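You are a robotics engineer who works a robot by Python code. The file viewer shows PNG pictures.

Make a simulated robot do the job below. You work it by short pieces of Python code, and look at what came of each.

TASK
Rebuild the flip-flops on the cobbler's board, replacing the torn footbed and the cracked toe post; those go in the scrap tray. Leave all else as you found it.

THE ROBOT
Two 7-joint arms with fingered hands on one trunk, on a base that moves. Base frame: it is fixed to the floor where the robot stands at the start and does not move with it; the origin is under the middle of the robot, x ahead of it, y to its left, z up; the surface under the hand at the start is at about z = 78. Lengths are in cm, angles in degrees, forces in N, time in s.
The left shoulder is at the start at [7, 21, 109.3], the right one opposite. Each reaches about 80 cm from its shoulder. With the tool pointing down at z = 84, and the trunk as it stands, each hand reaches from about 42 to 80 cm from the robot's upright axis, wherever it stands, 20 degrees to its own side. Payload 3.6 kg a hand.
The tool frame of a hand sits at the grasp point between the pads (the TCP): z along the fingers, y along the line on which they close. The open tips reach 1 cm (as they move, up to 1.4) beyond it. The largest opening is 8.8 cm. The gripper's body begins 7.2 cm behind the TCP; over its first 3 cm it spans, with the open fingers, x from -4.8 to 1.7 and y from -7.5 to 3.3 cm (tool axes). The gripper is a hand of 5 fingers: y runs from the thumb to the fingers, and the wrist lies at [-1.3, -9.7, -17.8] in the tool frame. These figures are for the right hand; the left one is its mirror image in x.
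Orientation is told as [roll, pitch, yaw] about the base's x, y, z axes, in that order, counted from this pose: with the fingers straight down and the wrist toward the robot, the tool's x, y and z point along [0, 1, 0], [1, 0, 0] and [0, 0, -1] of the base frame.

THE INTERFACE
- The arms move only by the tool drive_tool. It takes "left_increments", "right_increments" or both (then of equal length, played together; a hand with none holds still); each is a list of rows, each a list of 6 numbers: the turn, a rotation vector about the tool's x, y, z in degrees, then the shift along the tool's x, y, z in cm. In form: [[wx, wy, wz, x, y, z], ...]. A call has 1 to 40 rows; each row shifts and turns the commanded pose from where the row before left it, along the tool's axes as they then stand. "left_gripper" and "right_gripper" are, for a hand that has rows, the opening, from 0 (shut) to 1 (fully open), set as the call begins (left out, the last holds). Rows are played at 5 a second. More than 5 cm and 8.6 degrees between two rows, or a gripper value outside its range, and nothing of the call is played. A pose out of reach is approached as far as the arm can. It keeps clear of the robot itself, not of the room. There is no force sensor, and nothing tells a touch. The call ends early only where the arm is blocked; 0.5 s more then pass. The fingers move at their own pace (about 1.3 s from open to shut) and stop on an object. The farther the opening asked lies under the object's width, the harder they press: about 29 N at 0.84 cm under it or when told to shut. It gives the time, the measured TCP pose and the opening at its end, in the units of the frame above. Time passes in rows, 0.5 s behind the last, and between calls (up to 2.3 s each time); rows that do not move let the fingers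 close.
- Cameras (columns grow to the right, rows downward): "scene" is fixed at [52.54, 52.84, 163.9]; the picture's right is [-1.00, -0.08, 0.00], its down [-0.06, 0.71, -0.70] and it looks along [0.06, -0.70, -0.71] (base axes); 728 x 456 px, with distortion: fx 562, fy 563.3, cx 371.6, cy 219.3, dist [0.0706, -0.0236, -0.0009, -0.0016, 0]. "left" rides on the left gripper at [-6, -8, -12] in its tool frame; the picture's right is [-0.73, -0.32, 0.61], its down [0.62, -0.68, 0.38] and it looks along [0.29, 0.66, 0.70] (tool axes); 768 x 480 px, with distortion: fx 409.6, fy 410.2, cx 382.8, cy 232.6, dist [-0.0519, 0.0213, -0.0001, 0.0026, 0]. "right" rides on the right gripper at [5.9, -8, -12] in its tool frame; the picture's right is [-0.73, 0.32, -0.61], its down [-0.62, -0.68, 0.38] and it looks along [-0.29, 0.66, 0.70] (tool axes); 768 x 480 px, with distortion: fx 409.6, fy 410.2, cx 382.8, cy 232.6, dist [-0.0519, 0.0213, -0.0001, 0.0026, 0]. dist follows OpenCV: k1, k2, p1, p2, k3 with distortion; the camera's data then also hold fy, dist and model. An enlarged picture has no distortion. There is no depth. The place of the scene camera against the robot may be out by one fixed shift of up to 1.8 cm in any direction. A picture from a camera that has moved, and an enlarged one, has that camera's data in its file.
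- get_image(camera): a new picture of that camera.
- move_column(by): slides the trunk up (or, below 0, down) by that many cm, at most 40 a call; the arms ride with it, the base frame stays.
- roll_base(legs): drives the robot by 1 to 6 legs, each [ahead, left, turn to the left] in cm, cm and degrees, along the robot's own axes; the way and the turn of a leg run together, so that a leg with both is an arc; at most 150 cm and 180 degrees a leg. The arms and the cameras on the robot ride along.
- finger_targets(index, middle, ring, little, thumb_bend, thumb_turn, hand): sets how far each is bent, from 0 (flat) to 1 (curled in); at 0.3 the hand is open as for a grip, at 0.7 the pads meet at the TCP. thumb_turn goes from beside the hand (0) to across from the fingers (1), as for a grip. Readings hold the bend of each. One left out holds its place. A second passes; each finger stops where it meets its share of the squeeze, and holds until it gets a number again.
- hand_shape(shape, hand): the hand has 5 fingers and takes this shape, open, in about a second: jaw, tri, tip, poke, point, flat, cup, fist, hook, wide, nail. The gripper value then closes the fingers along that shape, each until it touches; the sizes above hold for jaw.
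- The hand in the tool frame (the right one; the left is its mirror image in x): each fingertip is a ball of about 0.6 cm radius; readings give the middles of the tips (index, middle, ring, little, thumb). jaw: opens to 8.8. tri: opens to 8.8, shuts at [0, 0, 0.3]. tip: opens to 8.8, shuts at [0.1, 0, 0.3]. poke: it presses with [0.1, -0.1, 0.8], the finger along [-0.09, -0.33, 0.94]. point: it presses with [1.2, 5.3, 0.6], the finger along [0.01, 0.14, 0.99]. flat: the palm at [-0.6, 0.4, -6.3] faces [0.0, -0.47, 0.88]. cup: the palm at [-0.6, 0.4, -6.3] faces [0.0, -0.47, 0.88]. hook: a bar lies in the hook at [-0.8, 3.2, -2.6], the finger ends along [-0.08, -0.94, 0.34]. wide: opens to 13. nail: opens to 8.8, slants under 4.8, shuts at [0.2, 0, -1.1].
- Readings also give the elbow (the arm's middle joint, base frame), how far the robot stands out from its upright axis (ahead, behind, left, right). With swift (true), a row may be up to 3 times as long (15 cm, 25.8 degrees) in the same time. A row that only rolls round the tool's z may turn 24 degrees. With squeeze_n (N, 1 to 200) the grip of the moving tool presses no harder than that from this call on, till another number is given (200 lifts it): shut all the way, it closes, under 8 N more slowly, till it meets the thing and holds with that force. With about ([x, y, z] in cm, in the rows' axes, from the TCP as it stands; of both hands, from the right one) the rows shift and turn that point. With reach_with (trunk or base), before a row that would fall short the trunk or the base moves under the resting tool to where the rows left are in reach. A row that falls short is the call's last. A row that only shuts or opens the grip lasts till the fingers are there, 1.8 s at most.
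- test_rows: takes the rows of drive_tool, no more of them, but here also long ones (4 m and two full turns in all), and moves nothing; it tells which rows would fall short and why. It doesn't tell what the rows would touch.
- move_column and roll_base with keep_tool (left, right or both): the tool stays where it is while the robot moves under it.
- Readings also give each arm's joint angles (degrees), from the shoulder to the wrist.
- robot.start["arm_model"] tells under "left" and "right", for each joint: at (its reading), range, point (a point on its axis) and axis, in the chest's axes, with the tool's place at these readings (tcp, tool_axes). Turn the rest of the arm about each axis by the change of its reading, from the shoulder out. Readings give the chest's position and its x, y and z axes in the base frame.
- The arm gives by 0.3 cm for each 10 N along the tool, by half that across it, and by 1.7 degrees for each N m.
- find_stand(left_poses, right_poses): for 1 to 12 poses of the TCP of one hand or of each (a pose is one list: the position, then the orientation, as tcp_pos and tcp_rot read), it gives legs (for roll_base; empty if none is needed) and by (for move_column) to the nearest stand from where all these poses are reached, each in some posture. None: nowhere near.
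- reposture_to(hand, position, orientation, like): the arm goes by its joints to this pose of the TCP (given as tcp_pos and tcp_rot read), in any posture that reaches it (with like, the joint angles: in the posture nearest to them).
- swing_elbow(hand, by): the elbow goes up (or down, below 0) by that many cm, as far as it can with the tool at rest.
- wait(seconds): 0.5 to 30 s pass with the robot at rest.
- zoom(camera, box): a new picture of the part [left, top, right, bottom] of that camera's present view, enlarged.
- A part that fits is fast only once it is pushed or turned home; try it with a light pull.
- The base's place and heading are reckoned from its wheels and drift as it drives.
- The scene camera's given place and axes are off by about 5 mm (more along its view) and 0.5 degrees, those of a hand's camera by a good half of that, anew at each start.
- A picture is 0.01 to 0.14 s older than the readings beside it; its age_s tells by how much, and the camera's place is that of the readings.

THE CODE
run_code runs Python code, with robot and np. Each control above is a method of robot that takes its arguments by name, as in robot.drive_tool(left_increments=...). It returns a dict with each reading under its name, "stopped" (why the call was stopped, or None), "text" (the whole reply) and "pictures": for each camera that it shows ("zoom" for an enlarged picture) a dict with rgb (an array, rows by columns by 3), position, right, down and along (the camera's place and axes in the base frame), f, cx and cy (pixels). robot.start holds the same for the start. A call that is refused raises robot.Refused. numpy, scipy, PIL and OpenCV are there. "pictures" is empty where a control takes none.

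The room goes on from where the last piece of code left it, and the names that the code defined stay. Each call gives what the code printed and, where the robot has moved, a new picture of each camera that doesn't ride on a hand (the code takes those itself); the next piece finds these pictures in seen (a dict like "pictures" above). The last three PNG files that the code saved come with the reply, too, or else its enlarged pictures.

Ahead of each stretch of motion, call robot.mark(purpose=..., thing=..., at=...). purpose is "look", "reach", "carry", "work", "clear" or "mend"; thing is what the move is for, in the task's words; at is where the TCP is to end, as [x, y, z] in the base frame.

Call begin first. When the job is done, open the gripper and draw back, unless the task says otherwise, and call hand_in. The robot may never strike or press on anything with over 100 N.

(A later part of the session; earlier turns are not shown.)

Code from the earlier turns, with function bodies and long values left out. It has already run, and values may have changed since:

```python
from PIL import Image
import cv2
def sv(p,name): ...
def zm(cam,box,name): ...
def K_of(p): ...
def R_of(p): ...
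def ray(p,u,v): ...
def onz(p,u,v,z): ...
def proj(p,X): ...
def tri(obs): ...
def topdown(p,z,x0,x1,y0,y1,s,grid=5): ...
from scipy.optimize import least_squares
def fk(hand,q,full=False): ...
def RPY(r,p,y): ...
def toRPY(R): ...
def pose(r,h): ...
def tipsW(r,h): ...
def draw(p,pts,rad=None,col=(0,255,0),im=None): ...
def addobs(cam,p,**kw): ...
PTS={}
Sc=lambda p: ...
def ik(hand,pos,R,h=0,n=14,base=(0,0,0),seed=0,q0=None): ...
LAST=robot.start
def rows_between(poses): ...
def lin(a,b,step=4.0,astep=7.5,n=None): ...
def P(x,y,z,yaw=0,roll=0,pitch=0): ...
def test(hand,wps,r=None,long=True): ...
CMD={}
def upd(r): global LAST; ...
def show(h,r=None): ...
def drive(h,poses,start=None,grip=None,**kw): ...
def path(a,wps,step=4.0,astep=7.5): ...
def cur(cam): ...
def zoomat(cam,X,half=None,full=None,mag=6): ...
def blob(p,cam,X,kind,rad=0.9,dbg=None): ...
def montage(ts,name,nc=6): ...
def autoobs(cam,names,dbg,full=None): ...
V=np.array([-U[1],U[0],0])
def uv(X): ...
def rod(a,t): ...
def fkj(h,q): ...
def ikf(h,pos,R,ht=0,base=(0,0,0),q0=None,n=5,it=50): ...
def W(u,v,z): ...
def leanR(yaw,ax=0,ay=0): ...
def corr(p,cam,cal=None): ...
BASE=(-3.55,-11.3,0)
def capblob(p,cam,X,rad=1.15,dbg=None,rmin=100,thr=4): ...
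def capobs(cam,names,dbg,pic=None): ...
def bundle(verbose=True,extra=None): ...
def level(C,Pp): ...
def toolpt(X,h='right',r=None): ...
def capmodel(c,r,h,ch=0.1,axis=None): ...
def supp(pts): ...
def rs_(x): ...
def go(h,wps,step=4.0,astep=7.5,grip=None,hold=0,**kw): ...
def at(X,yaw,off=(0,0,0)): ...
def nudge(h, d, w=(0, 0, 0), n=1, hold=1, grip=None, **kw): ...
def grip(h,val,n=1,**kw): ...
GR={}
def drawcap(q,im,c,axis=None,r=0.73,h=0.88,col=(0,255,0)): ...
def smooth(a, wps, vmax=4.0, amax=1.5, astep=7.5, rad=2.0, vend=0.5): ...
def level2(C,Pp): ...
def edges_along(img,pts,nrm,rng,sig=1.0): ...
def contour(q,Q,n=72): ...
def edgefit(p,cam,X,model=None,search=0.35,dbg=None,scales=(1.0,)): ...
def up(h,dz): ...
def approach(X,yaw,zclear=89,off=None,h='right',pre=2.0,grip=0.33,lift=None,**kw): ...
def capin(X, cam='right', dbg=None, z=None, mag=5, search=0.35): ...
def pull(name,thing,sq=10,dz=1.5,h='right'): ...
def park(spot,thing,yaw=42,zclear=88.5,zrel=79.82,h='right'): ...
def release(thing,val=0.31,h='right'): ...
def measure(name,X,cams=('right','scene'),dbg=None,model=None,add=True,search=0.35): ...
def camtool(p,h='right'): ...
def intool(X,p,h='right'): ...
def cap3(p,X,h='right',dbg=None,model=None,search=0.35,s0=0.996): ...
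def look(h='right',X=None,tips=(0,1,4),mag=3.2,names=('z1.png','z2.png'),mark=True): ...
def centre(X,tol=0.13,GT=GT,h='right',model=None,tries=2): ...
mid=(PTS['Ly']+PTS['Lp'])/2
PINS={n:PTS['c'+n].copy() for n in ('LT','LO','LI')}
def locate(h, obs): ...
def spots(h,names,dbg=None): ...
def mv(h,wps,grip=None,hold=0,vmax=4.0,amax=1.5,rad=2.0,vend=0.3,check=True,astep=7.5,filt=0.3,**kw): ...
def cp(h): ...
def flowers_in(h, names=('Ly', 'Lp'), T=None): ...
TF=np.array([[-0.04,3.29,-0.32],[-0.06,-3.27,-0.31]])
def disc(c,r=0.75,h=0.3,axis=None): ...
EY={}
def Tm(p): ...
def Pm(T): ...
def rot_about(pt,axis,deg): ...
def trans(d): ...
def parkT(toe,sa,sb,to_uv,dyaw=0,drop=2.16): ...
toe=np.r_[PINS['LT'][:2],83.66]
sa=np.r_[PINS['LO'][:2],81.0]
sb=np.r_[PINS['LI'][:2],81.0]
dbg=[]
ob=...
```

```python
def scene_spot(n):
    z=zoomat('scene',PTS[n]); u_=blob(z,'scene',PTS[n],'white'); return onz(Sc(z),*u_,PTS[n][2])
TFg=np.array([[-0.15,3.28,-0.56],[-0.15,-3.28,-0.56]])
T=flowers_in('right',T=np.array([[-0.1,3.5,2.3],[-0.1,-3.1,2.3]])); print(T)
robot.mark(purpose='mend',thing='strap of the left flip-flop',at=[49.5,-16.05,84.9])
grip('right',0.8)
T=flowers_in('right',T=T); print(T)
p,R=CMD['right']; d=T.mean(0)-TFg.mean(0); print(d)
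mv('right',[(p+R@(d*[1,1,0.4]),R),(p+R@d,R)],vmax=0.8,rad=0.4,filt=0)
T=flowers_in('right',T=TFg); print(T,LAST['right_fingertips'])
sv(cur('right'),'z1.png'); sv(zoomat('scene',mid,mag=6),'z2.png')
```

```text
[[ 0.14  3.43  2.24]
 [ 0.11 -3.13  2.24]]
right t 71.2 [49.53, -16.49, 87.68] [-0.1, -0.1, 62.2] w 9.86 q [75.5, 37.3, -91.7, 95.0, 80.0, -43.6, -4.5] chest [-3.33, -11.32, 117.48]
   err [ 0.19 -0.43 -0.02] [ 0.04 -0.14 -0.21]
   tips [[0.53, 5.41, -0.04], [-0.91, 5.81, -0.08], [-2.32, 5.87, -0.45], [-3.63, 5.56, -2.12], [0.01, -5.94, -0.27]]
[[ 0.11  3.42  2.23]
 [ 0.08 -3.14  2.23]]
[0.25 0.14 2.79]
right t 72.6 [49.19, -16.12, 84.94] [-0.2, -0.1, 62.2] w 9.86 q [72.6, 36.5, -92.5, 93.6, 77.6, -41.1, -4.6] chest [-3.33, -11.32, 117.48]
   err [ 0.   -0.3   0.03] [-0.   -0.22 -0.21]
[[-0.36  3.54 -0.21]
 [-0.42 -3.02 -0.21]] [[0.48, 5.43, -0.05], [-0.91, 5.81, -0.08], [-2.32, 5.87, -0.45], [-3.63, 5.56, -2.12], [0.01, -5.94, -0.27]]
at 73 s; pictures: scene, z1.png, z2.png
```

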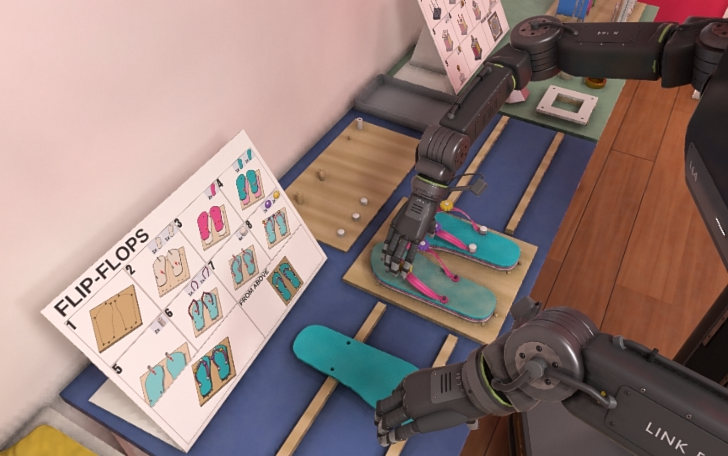

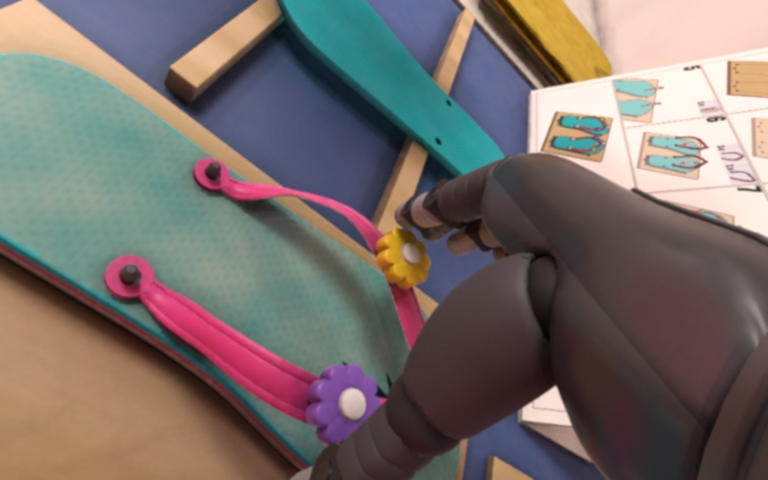

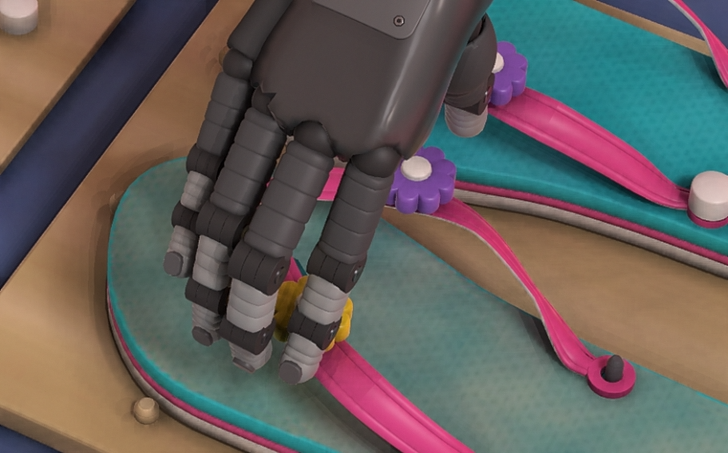

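```python
dbg=[]
for n in ('Ly','Lp'):
    z=zoomat('right',PTS[n]); u_=blob(z,'right',PTS[n],'white',dbg=dbg,rad=0.8); print(n,intool(onz(corr(z,'right'),*u_,85.45),z))
montage(dbg,'z1.png')
for n in ('LO','LI'):
    X=np.r_[PINS[n][:2],81.15]; z=zoomat('right',X); print(cap3(z,X,model=disc,s0=0.993))
print(camtool(cur('right'))[0],CMD['right'][0])
sv(zoomat('right',PTS['Lp'],mag=4),'z2.png');sv(zoomat('right',PTS['Ly'],mag=4),'z3.png')
```

```text
Ly [-0.15  3.19 -0.58]
Lp [-0.22 -3.16 -0.57]
(array([43.84, -9.66, 81.08]), array([7.86, 3.21, 3.77]), (np.float64(410.61619875679213), np.float64(266.1131620091275), np.float64(0.9863824375772394), np.float64(0.7521632431371018)))
(array([ 41.7 , -14.71,  81.03]), array([ 7.41, -2.25,  3.82]), (np.float64(427.0733486799396), np.float64(254.72157985116328), np.float64(0.9799549128467223), np.float64(0.7701209807657057)))
[ 49.3  -16.15  84.87] [ 49.19 -15.82  84.91]
at 73 s; pictures: z1.png, z2.png, z3.png
```

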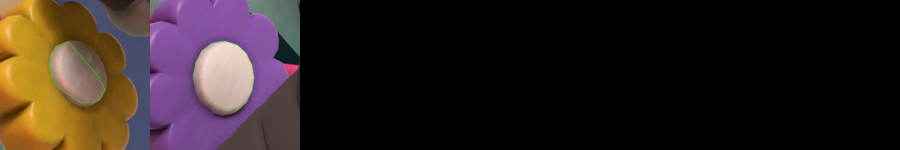

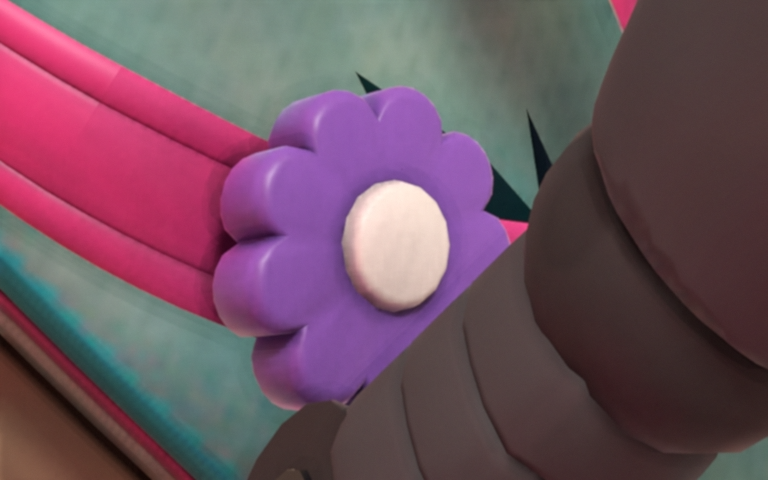

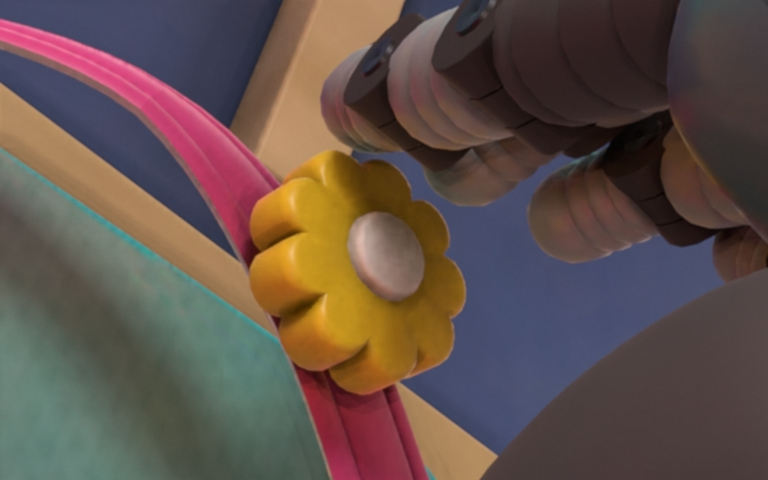

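```python
robot.mark(purpose='work',thing='strap of the left flip-flop',at=[49.3,-16.1,87.4])
grip('right',0.5,squeeze_n=18)
def eyes(h,T,dbg=None,search=0.35):
    full=cur(h); a,R=camtool(full,h); out=[]
    for t in T:
        X=a+R@np.array(t); z=zoomat(h,X,full=full); Y,Tt,e=cap3(z,X,h,model=disc,s0=0.99,dbg=dbg,search=search); out.append(np.r_[Tt,e[3]])
    return np.array(out)
TE=eyes('right',[[7.9,3.2,3.75],[7.45,-2.3,3.75]]); print(TE)
GR['Ls']=dict(r=LAST,cmd=CMD['right'],full=cur('right'),LO=zoomat('right',PINS['LO']),LI=zoomat('right',PINS['LI']),sc=zm('scene',[365,215,505,320],'z4.png'),TE=TE)
p,R=CMD['right']; mv('right',[(p+[0,0,2.3],R)],vmax=0.5,check=False,filt=0)
dbg=[]; print(eyes('right',TE[:,:3],dbg),LAST['right_fingertips']); montage(dbg,'z3.png',2)
sv(cur('right'),'z1.png'); z=zm('scene',[365,215,505,320],'z2.png')
```

```text
right t 74.9 [49.37, -15.84, 85.22] [-0.2, -0.4, 62.3] w 4.34 q [72.8, 36.2, -92.3, 93.5, 77.8, -41.1, -4.7] chest [-3.48, -11.19, 117.49]
   err [ 0.18 -0.02  0.31] [ 0.26 -0.36 -0.11]
   tips [[0.52, 3.19, 0.32], [-1.13, 3.04, 0.36], [-2.35, 3.0, 0.0], [-3.5, 2.9, -0.9], [0.06, -2.33, 0.28]]
[[ 8.03  2.96  3.53  0.78]
 [ 7.39 -2.74  3.98  0.78]]
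right t 77.0 [49.38, -16.14, 87.27] [0.0, 0.1, 62.3] w 6.62 q [75.6, 36.8, -92.6, 94.9, 79.6, -42.8, -4.0] chest [-3.4, -11.39, 117.61]
   err [ 0.19 -0.32  0.06] [-0.09  0.05 -0.11]
[[ 7.79  3.17  3.8   0.24]
 [ 7.26 -2.95  4.22  0.56]] [[0.48, 3.84, 0.32], [-0.89, 3.9, 0.25], [-2.27, 3.87, -0.02], [-3.44, 3.66, -1.11], [-0.06, -3.96, 0.34]]
at 77 s; pictures: scene, z3.png, z1.png, z2.png
```

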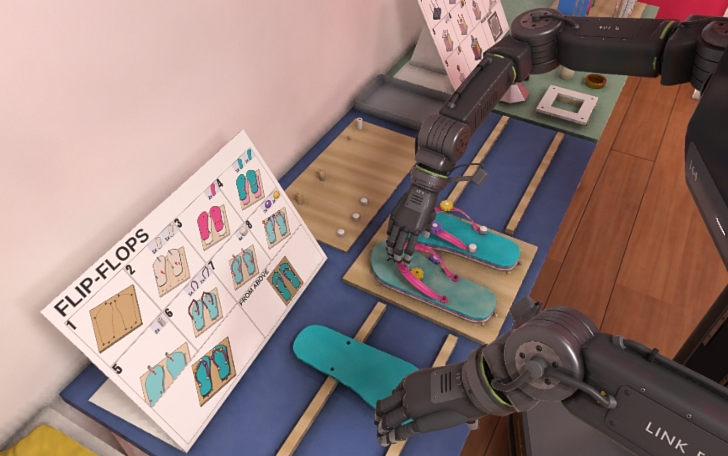

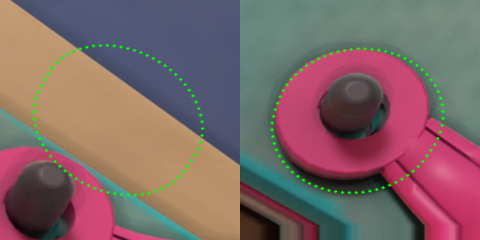

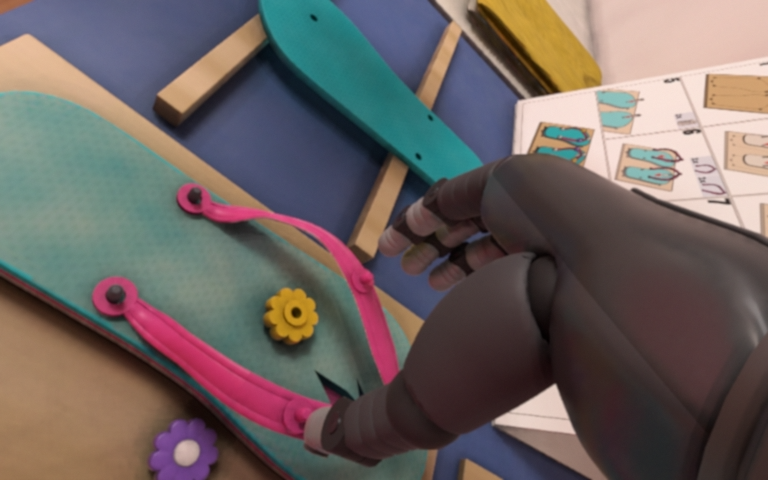

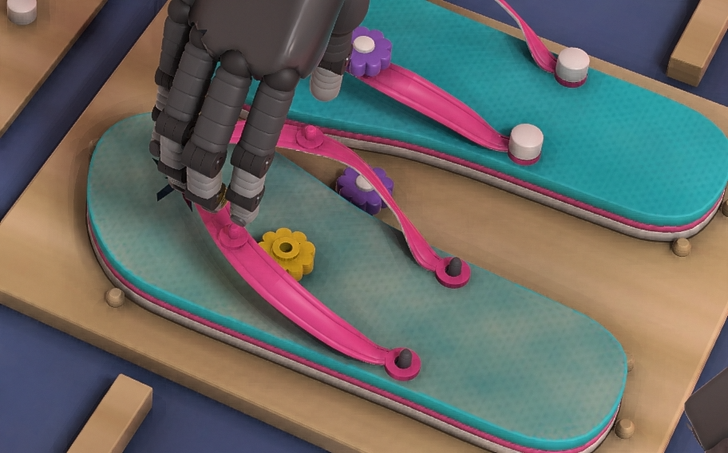

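```python
seatY=np.r_[PTS['Ly'][:2]+[0.1,0.05],84.2]; seatP=np.r_[PTS['Lp'][:2]+[0.1,0.05],84.2]
ZY=zoomat('right',seatY,mag=4); sv(ZY,'z1.png')
ZYs=zoomat('scene',(seatY+seatP)/2-[0.5,0,0],mag=9); sv(ZYs,'z2.png')
ZF=zoomat('right',[48.5,-15,81.5],mag=5); sv(ZF,'z3.png')
```

```text
at 77 s; pictures: z1.png, z2.png, z3.png
```

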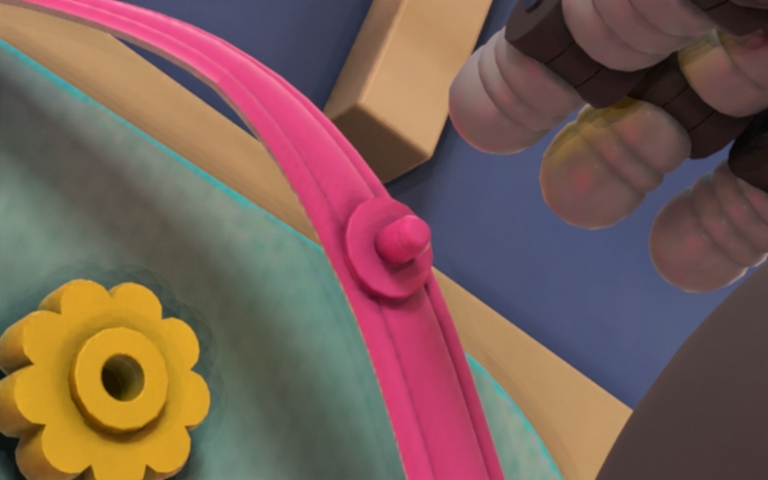

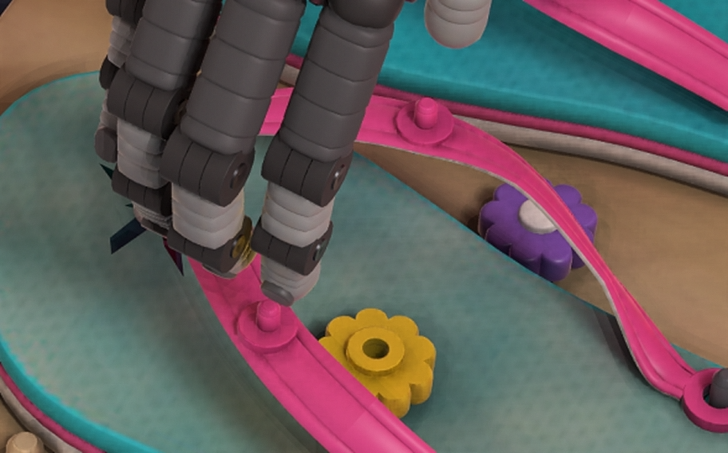

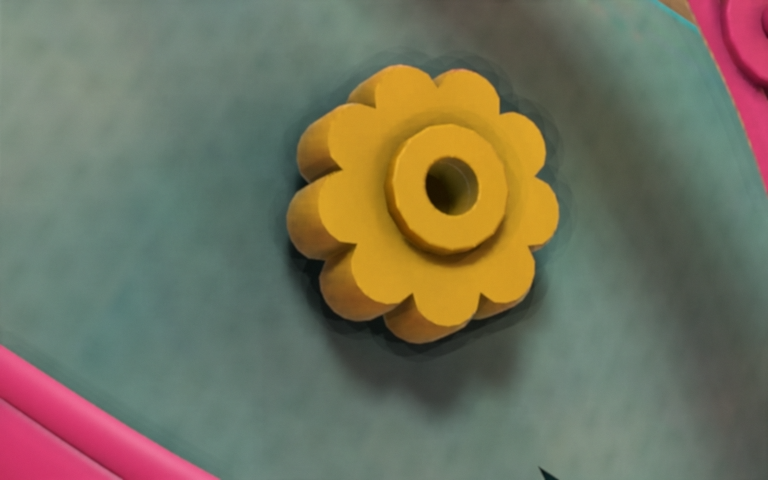

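```python
X,er=tri([(corr(ZY,'right'),391,247),(Sc(ZYs),267,326)]); print('seat',X,er)
X2,er=tri([(corr(ZY,'right'),414,231),(Sc(ZYs),268,305)]); print('stud',X2,er)
print('P seat',onz(Sc(ZYs),425,120,X[2]))
Zw=zoomat('right',[49.5,-15,84],mag=2.2)
Image.fromarray(topdown(corr(Zw,'right'),X[2]-0.15,44,56,-22,-9,55,1)).save('z1.png')
Zs2=zoomat('scene',[49.5,-15,84],mag=6)
Image.fromarray(topdown(Sc(Zs2),X[2]-0.15,44,56,-22,-9,55,1)).save('z2.png')
seatY=X
```

```text
seat [ 51.09 -13.25  84.27] [0.01, 0.01]
stud [ 51.06 -13.27  84.86] [0.05, 0.05]
P seat [ 48.   -19.16  84.27]
at 77 s; pictures: z1.png, z2.png
```

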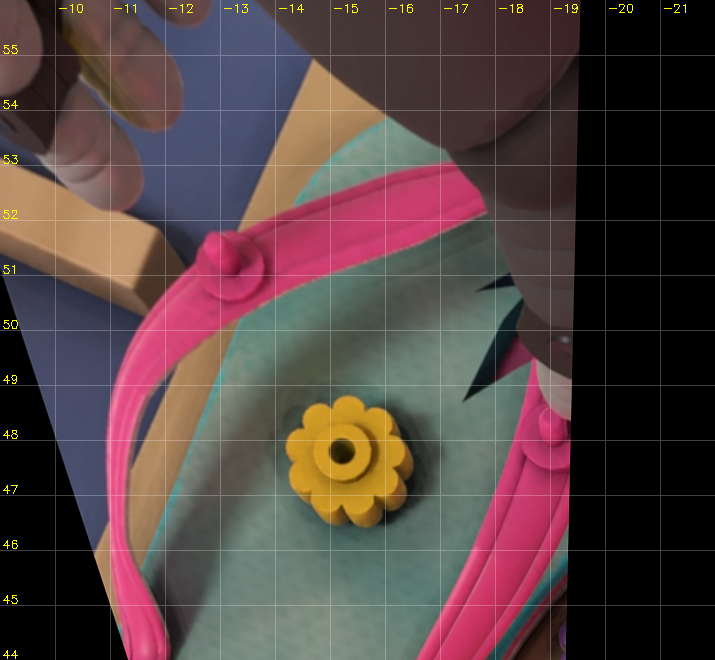

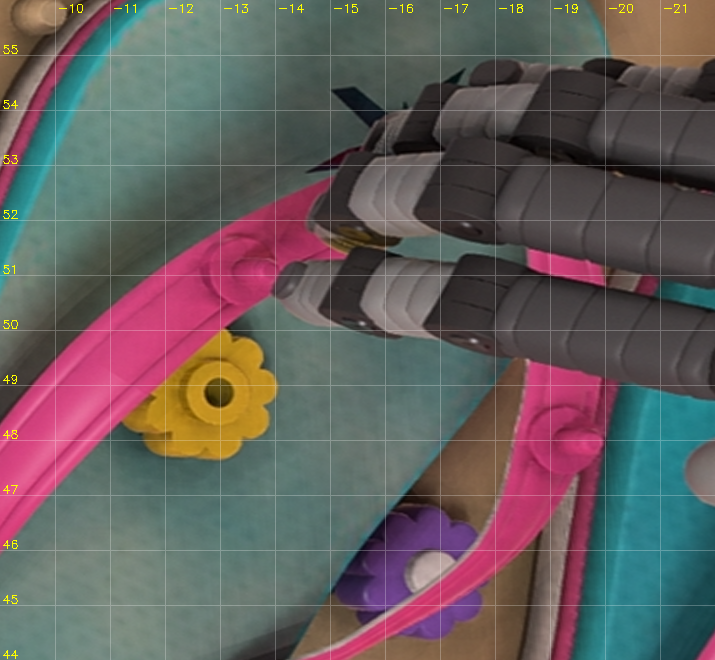

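```python
seatP=onz(Sc(ZYs),425,120,84.27)
robot.mark(purpose='mend',thing='strap of the left flip-flop',at=[48.5,-19.1,84.3])
upd(robot.hand_shape(shape='tri',hand='right'))
mv('right',[at([48.6,-19.1,87.0],84)],grip=0.38,hold=1)
Zw=zoomat('right',[48.6,-19.1,84.2],mag=3.2); sv(Zw,'z3.png')
Image.fromarray(topdown(corr(Zw,'right'),84.1,45,55,-23,-15,70,1)).save('z1.png')
Zs2=zoomat('scene',[48.6,-19.1,84],mag=8)
Image.fromarray(topdown(Sc(Zs2),84.1,45,55,-23,-15,70,1)).save('z2.png')
```

```text
right t 79.7 [48.69, -19.49, 86.89] [0.0, -0.2, 84.1] w 3.36 q [72.2, 38.7, -86.8, 87.6, 101.9, -52.4, -45.0] chest [-3.4, -11.38, 117.61]
   err [ 0.09 -0.39 -0.11] [ 0.2  -0.02  0.1 ]
   cam err [ 0.09 -0.21 -0.12]
at 80 s; pictures: scene, z3.png, z1.png, z2.png
```

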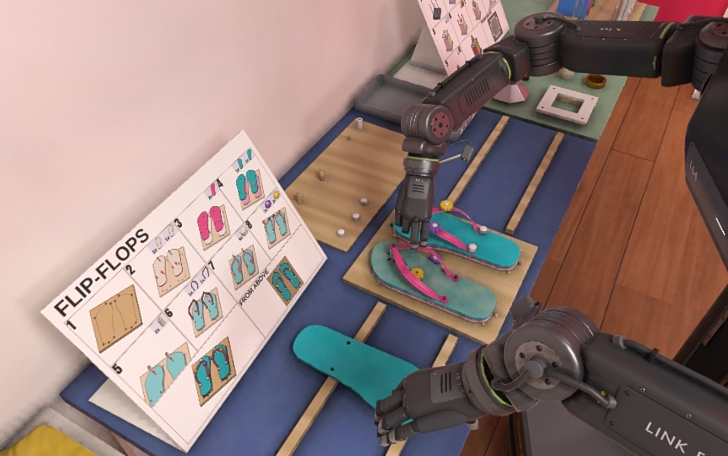

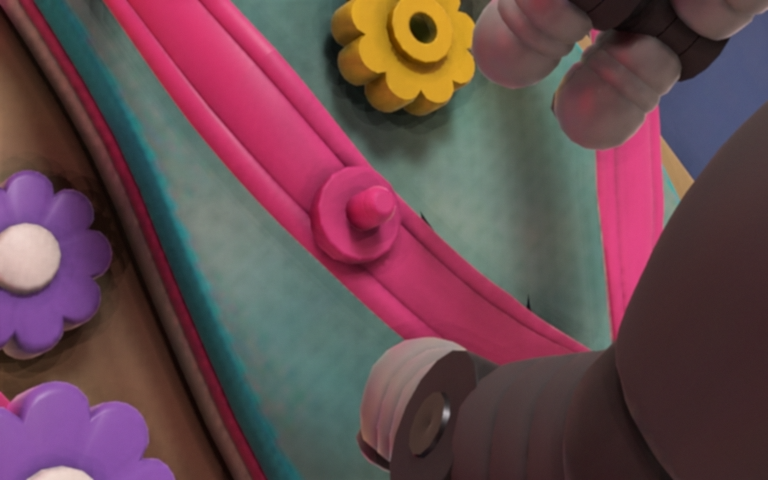

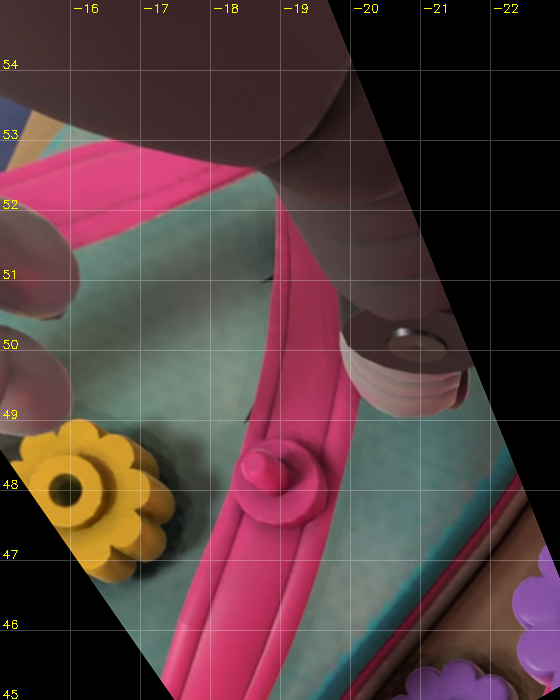

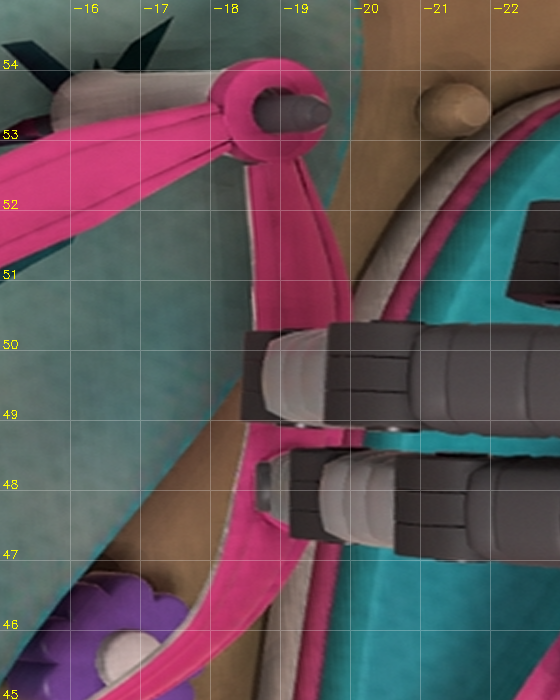

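```python
pc,_=camtool(Zw); CMD['right']=((pc+CMD['right'][0])/2,CMD['right'][1])
g=at([48.7,-19.25,83.97],78,(0.02,0.0,0.3))
mv('right',[(g[0]+[0,0,1.6],g[1]),g],vmax=0.8,rad=0.5,vend=0.15,filt=0)
z=zoomat('right',[48.6,-19.1,84.2],mag=3.2); sv(z,'z3.png'); print(intool([48.7,-19.25,83.97],z))
TE0=eyes('right',[intool(np.r_[PINS[n][:2],81.1],z) for n in ('LO','LI')]); print(TE0)
```

```text
right t 80.8 [48.8, -19.48, 84.25] [0.3, 0.1, 78.2] w 3.36 q [69.8, 38.6, -88.3, 87.7, 97.0, -47.2, -38.4] chest [-3.4, -11.38, 117.61]
   err [ 0.08 -0.23 -0.02] [-0.04  0.31  0.2 ]
[-0.02  0.07  0.14]
[[6.82 8.34 3.06 0.68]
 [7.88 2.95 3.07 0.75]]
at 81 s; pictures: scene, z3.png
```

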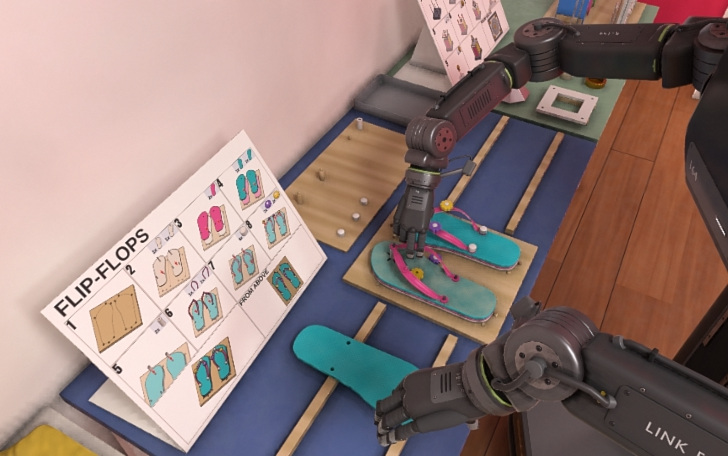

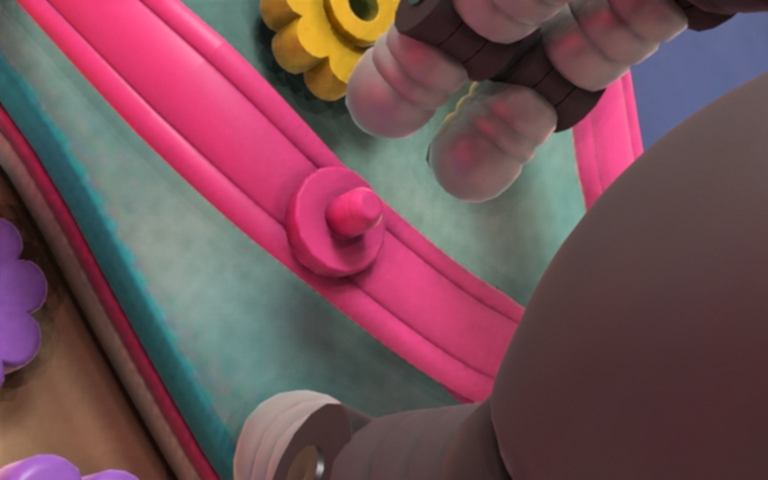

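```python
R=CMD['right'][1]
nudge('right',[0,0,0.08],w=R@np.array([-4,0,0]),n=1,hold=0)
z=cur('right'); TE0=eyes('right',[intool(np.r_[PINS[n][:2]+[0.1,0],81.1],z) for n in ('LO','LI')]); print(TE0)
robot.mark(purpose='work',thing='strap of the left flip-flop',at=[48.7,-19.25,86.6])
grip('right',0,squeeze_n=10)
dbg=[];TE=eyes('right',TE0[:,:3],dbg); print(TE); montage(dbg,'z1.png',2)
z=zoomat('right',[48.6,-19.1,84.2],mag=3.2); sv(z,'z3.png'); z=zm('scene',[365,215,505,320],'z2.png')
```

```text
right t 81.6 [48.85, -19.36, 84.33] [-0.2, -3.8, 78.2] w 3.36 q [69.1, 40.2, -88.3, 88.3, 100.6, -43.8, -42.2] chest [-3.39, -11.26, 117.42]
   err [ 0.13 -0.11 -0.02] [-0.24 -0.15  0.19]
[[6.87 7.97 3.56 0.67]
 [7.95 2.68 3.29 0.73]]
right t 83.5 [48.76, -19.38, 84.38] [-0.1, -3.7, 78.1] w 0.58 q [69.1, 40.2, -88.2, 88.2, 100.7, -43.9, -42.4] chest [-3.4, -11.28, 117.42]
   err [ 0.04 -0.13  0.03] [-0.31 -0.04  0.09]
   tips [[0.58, 0.43, 0.23], [-0.71, 0.45, 0.2], [-2.02, -0.64, -5.07], [-2.96, -0.61, -5.44], [-0.02, -0.42, 0.11]]
[[6.73 9.2  4.44 0.42]
 [8.04 2.85 3.12 0.75]]
at 83 s; pictures: scene, z1.png, z3.png, z2.png
```

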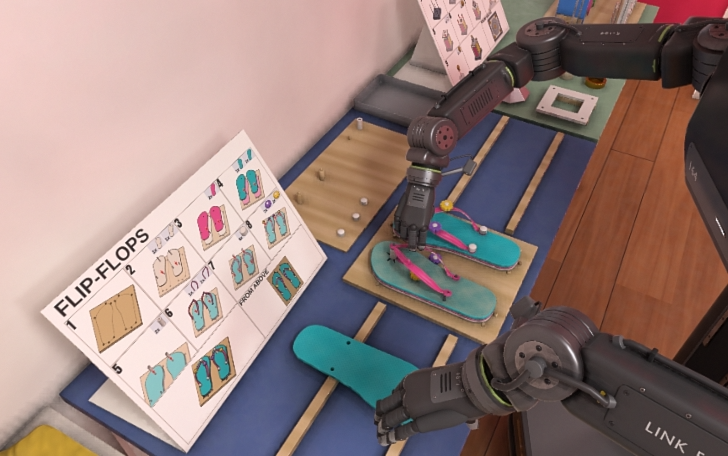

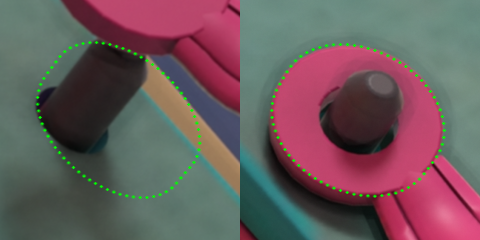

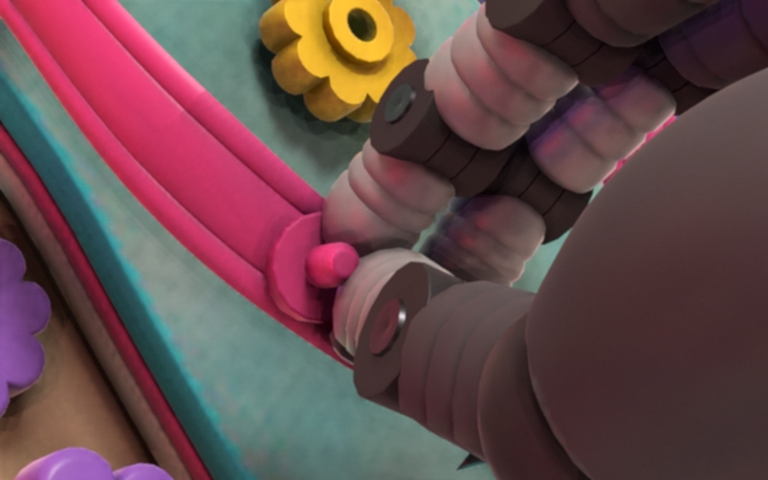

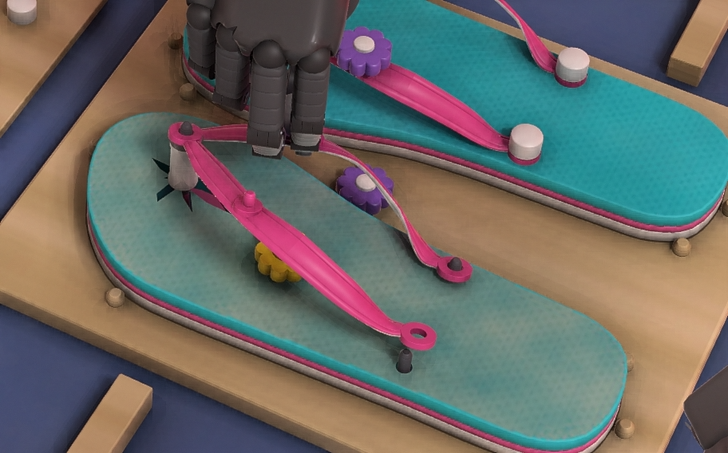

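```python
robot.mark(purpose='mend',thing='strap of the left flip-flop',at=[48.7,-19.25,84.0])
z=zoomat('scene',[48.6,-19.1,84.2],mag=14); sv(z,'z1.png')
nudge('right',[0,0,0.55],n=4,hold=0)
z=zm('scene',[365,215,505,320],'z2.png')
grip('right',0.36)
z=zm('scene',[365,215,505,320],'z3.png')
```

```text
right t 84.6 [48.71, -19.45, 84.83] [-0.2, -3.7, 78.2] w 0.35 q [69.6, 40.5, -88.1, 89.1, 100.4, -44.2, -41.5] chest [-3.37, -11.27, 117.42]
   err [-0.01 -0.2  -0.07] [-0.33 -0.13  0.19]
right t 85.8 [48.68, -19.43, 84.86] [-0.1, -3.7, 78.1] w 3.2 q [69.6, 40.5, -88.1, 89.1, 100.4, -44.2, -41.5] chest [-3.4, -11.26, 117.42]
   err [-0.04 -0.18 -0.04] [-0.31 -0.04  0.09]
   tips [[0.69, 2.13, 0.3], [-0.7, 2.22, 0.35], [-2.1, -0.59, -4.74], [-2.97, -0.64, -5.21], [0.03, -2.26, 0.33]]
at 86 s; pictures: scene, z1.png, z2.png, z3.png
```

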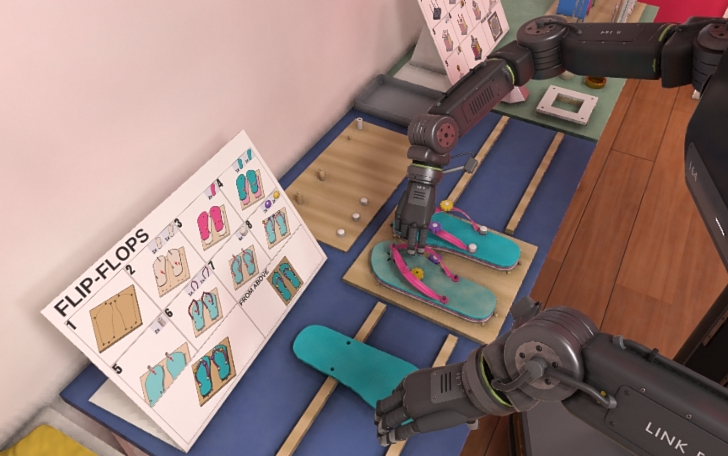

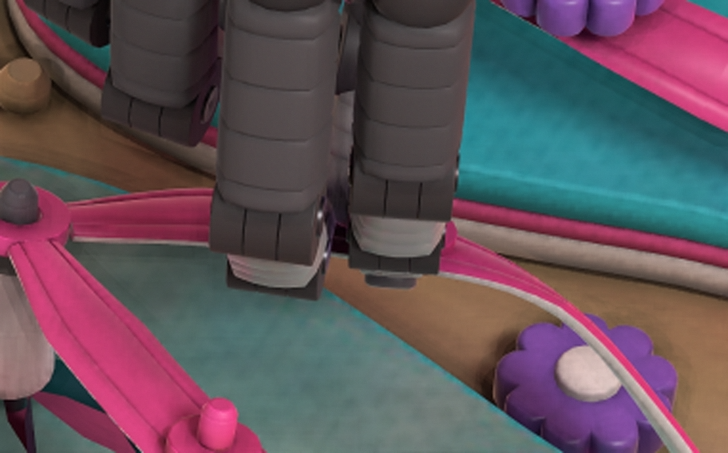

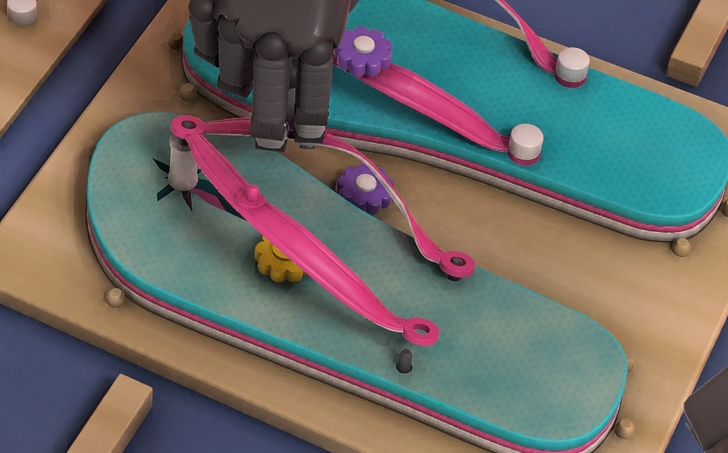

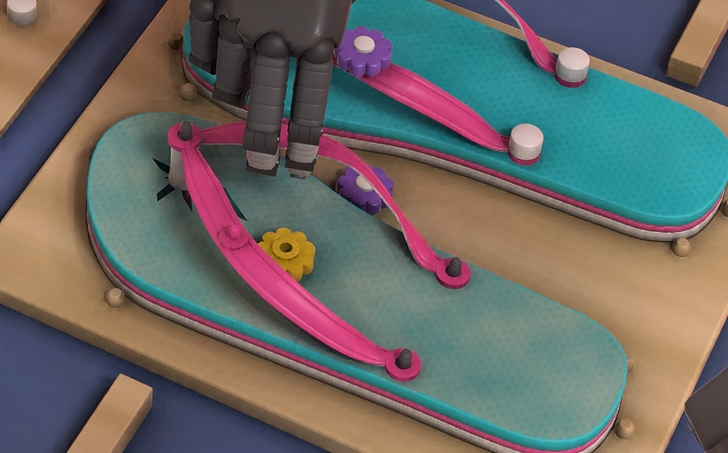

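```python
nudge('right',[0,0,-0.87],n=3,hold=0)
z=cur('right'); TE0=eyes('right',[intool(np.r_[PINS[n][:2]+[0.1,0],81.1],z) for n in ('LO','LI')]); print(TE0)
z=zoomat('right',[48.6,-19.1,84.2],mag=3.2); sv(z,'z4.png'); print(intool([48.7,-19.25,83.97],z))
grip('right',0,squeeze_n=6)
dbg=[];TE=eyes('right',TE0[:,:3],dbg); print(TE); montage(dbg,'z1.png',2)
z=zoomat('right',[48.6,-19.1,84.2],mag=3.2); sv(z,'z3.png'); z=zm('scene',[365,215,505,320],'z2.png')
```

```text
right t 86.8 [48.78, -19.37, 84.16] [-0.1, -3.7, 78.1] w 3.16 q [68.6, 40.1, -88.0, 88.0, 100.4, -43.8, -42.5] chest [-3.39, -11.26, 117.42]
   err [ 0.06 -0.12  0.13] [-0.31 -0.04  0.09]
[[6.88 8.14 3.31 0.69]
 [7.95 2.82 3.04 0.74]]
[ 0.11 -0.07  0.06]
right t 88.7 [48.79, -19.36, 84.13] [-0.2, -3.6, 78.1] w 0.9 q [68.6, 40.0, -88.0, 88.0, 100.4, -43.8, -42.5] chest [-3.38, -11.26, 117.42]
   err [ 0.07 -0.11  0.1 ] [-0.43 -0.11  0.09]
   tips [[0.72, 0.83, 0.29], [-0.71, 0.98, 0.33], [-2.11, -0.57, -5.11], [-3.0, -0.64, -5.49], [0.04, -1.2, 0.13]]
[[6.76 9.78 4.65 0.4 ]
 [8.02 2.52 1.91 0.71]]
at 89 s; pictures: scene, z1.png, z3.png, z2.png
```

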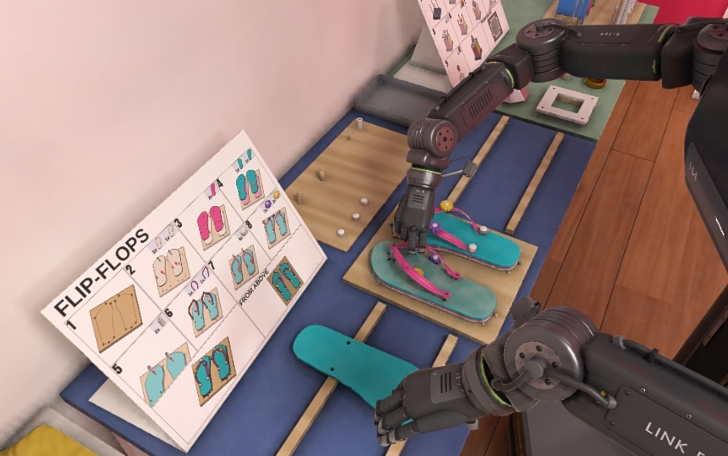

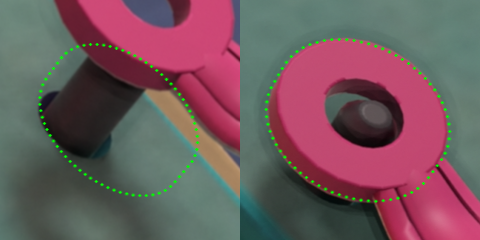

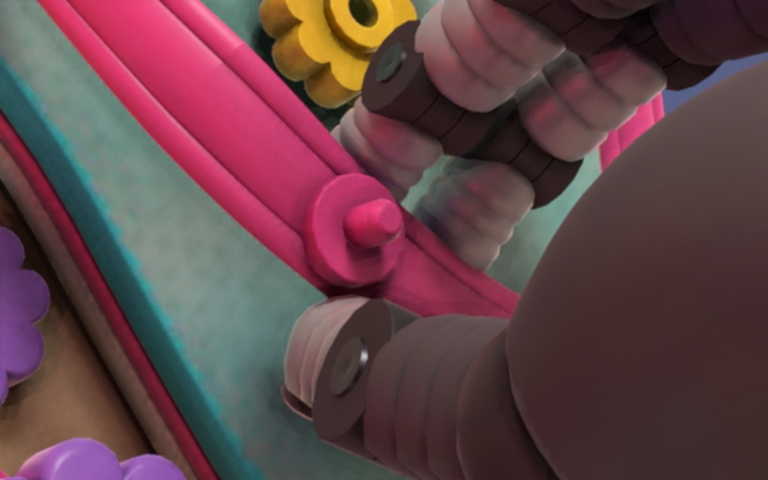

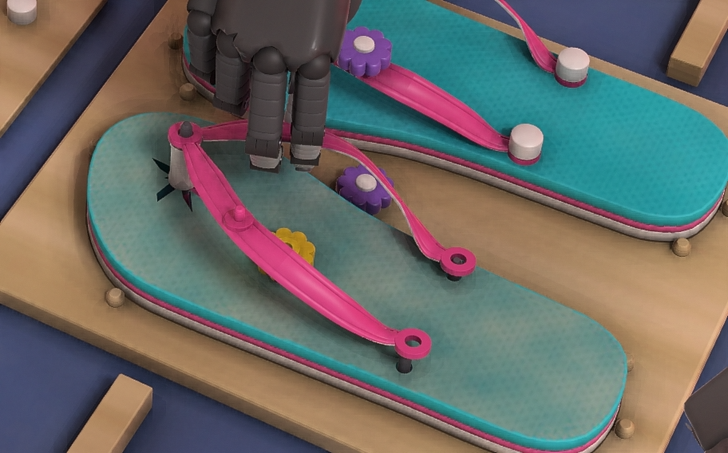

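```python
def eye3(X,cams,dbg=None,search=0.6,axis=None):
    ob=[]
    for cam in cams:
        z=zoomat(cam,X,mag=5 if cam!='scene' else 6); e=edgefit(z,cam,X,dbg=dbg,model=lambda c:disc(c,axis=axis),search=search); ob.append((corr(z,cam),e[0],e[1]))
    return tri(ob)
dbg=[]
a=eye3(np.array([43.45,-9.6,82.3]),('right','scene'),dbg); b=eye3(np.array([41.4,-14.7,82.0]),('right','scene'),dbg); print(a,b)
z=cur('right'); E1=[intool(a[0],z),intool(b[0],z)]; print(E1)
p,R=CMD['right']; mv('right',[(p+[0,0,2.2],R)],vmax=0.6,check=False,filt=0); print(LAST['right_fingertips'])
a=eye3(a[0]+[0,0,2.2],('right','scene'),dbg); b=eye3(b[0]+[0,0,2.2],('right','scene'),dbg); print(a,b)
z=cur('right'); E2=[intool(a[0],z),intool(b[0],z)]; print(E2)
montage(dbg,'z1.png',4); z=zoomat('right',[48.6,-19.1,86.4],mag=3.2); sv(z,'z3.png'); ZW=zm('scene',[365,215,505,320],'z2.png')
```

```text
(array([43.51, -9.56, 82.66]), [0.04, 0.04]) (array([ 41.47, -14.69,  81.9 ]), [0.05, 0.05])
[array([7.18, 8.25, 1.86]), array([8.12, 2.77, 2.27])]
right t 90.0 [48.63, -19.55, 86.16] [-0.2, -3.8, 78.1] w 0.51 q [70.5, 41.1, -87.1, 90.2, 100.3, -45.7, -40.3] chest [-3.39, -11.27, 117.42]
   err [-0.09 -0.3  -0.07] [-0.24 -0.15  0.09]
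[[0.66, 0.61, 0.32], [-0.7, 0.5, 0.18], [-2.14, -0.55, -5.42], [-3.08, -0.52, -5.83], [0.05, -0.72, 0.2]]
(array([43.42, -9.72, 85.57]), [0.27, 0.27]) (array([ 41.34, -15.23,  83.75]), [0.15, 0.15])
[array([7.21, 8.23, 1.09]), array([8.11, 2.3 , 2.53])]
at 90 s; pictures: scene, z1.png, z3.png, z2.png
```

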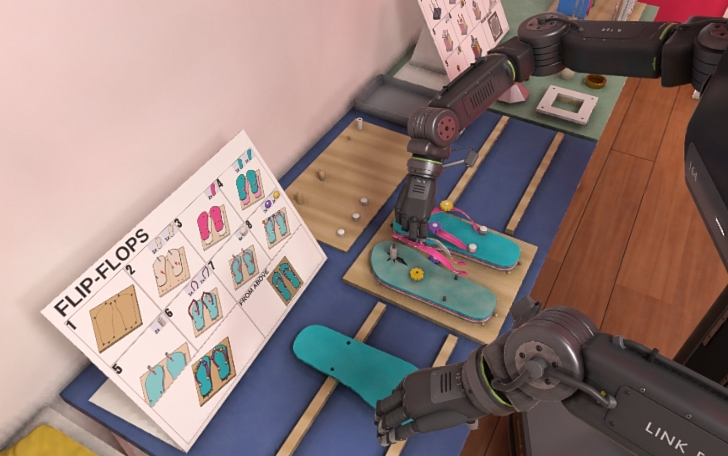

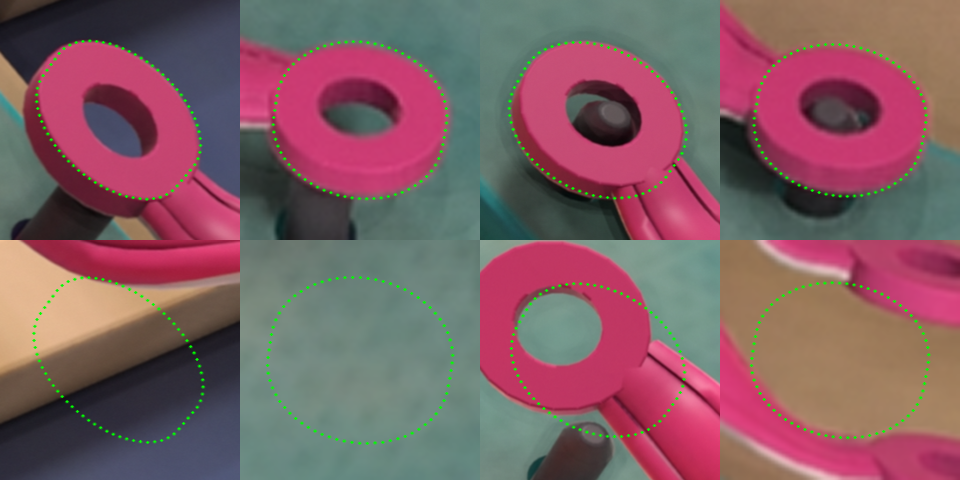

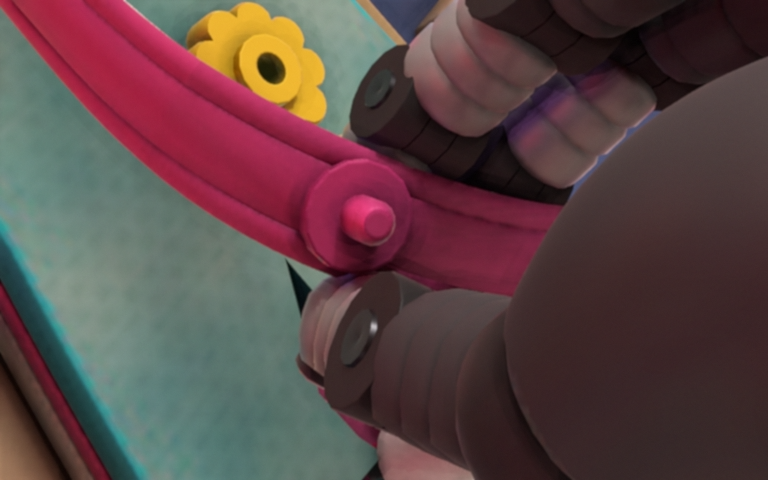

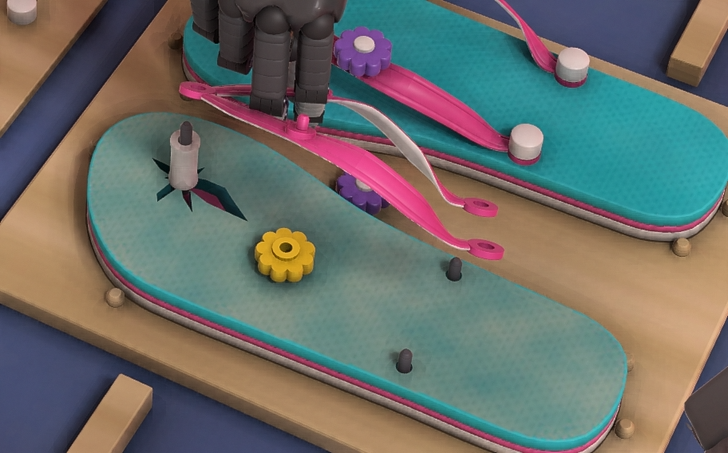

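```python
ZW=zm('scene',[370,215,470,300],'z2.png')
F=cur('right'); sv(F,'z1.png')
z=zoomat('right',[48.6,-19.1,86.4],mag=3.2); sv(z,'z3.png')
```

```text
at 90 s; pictures: z2.png, z1.png, z3.png
```

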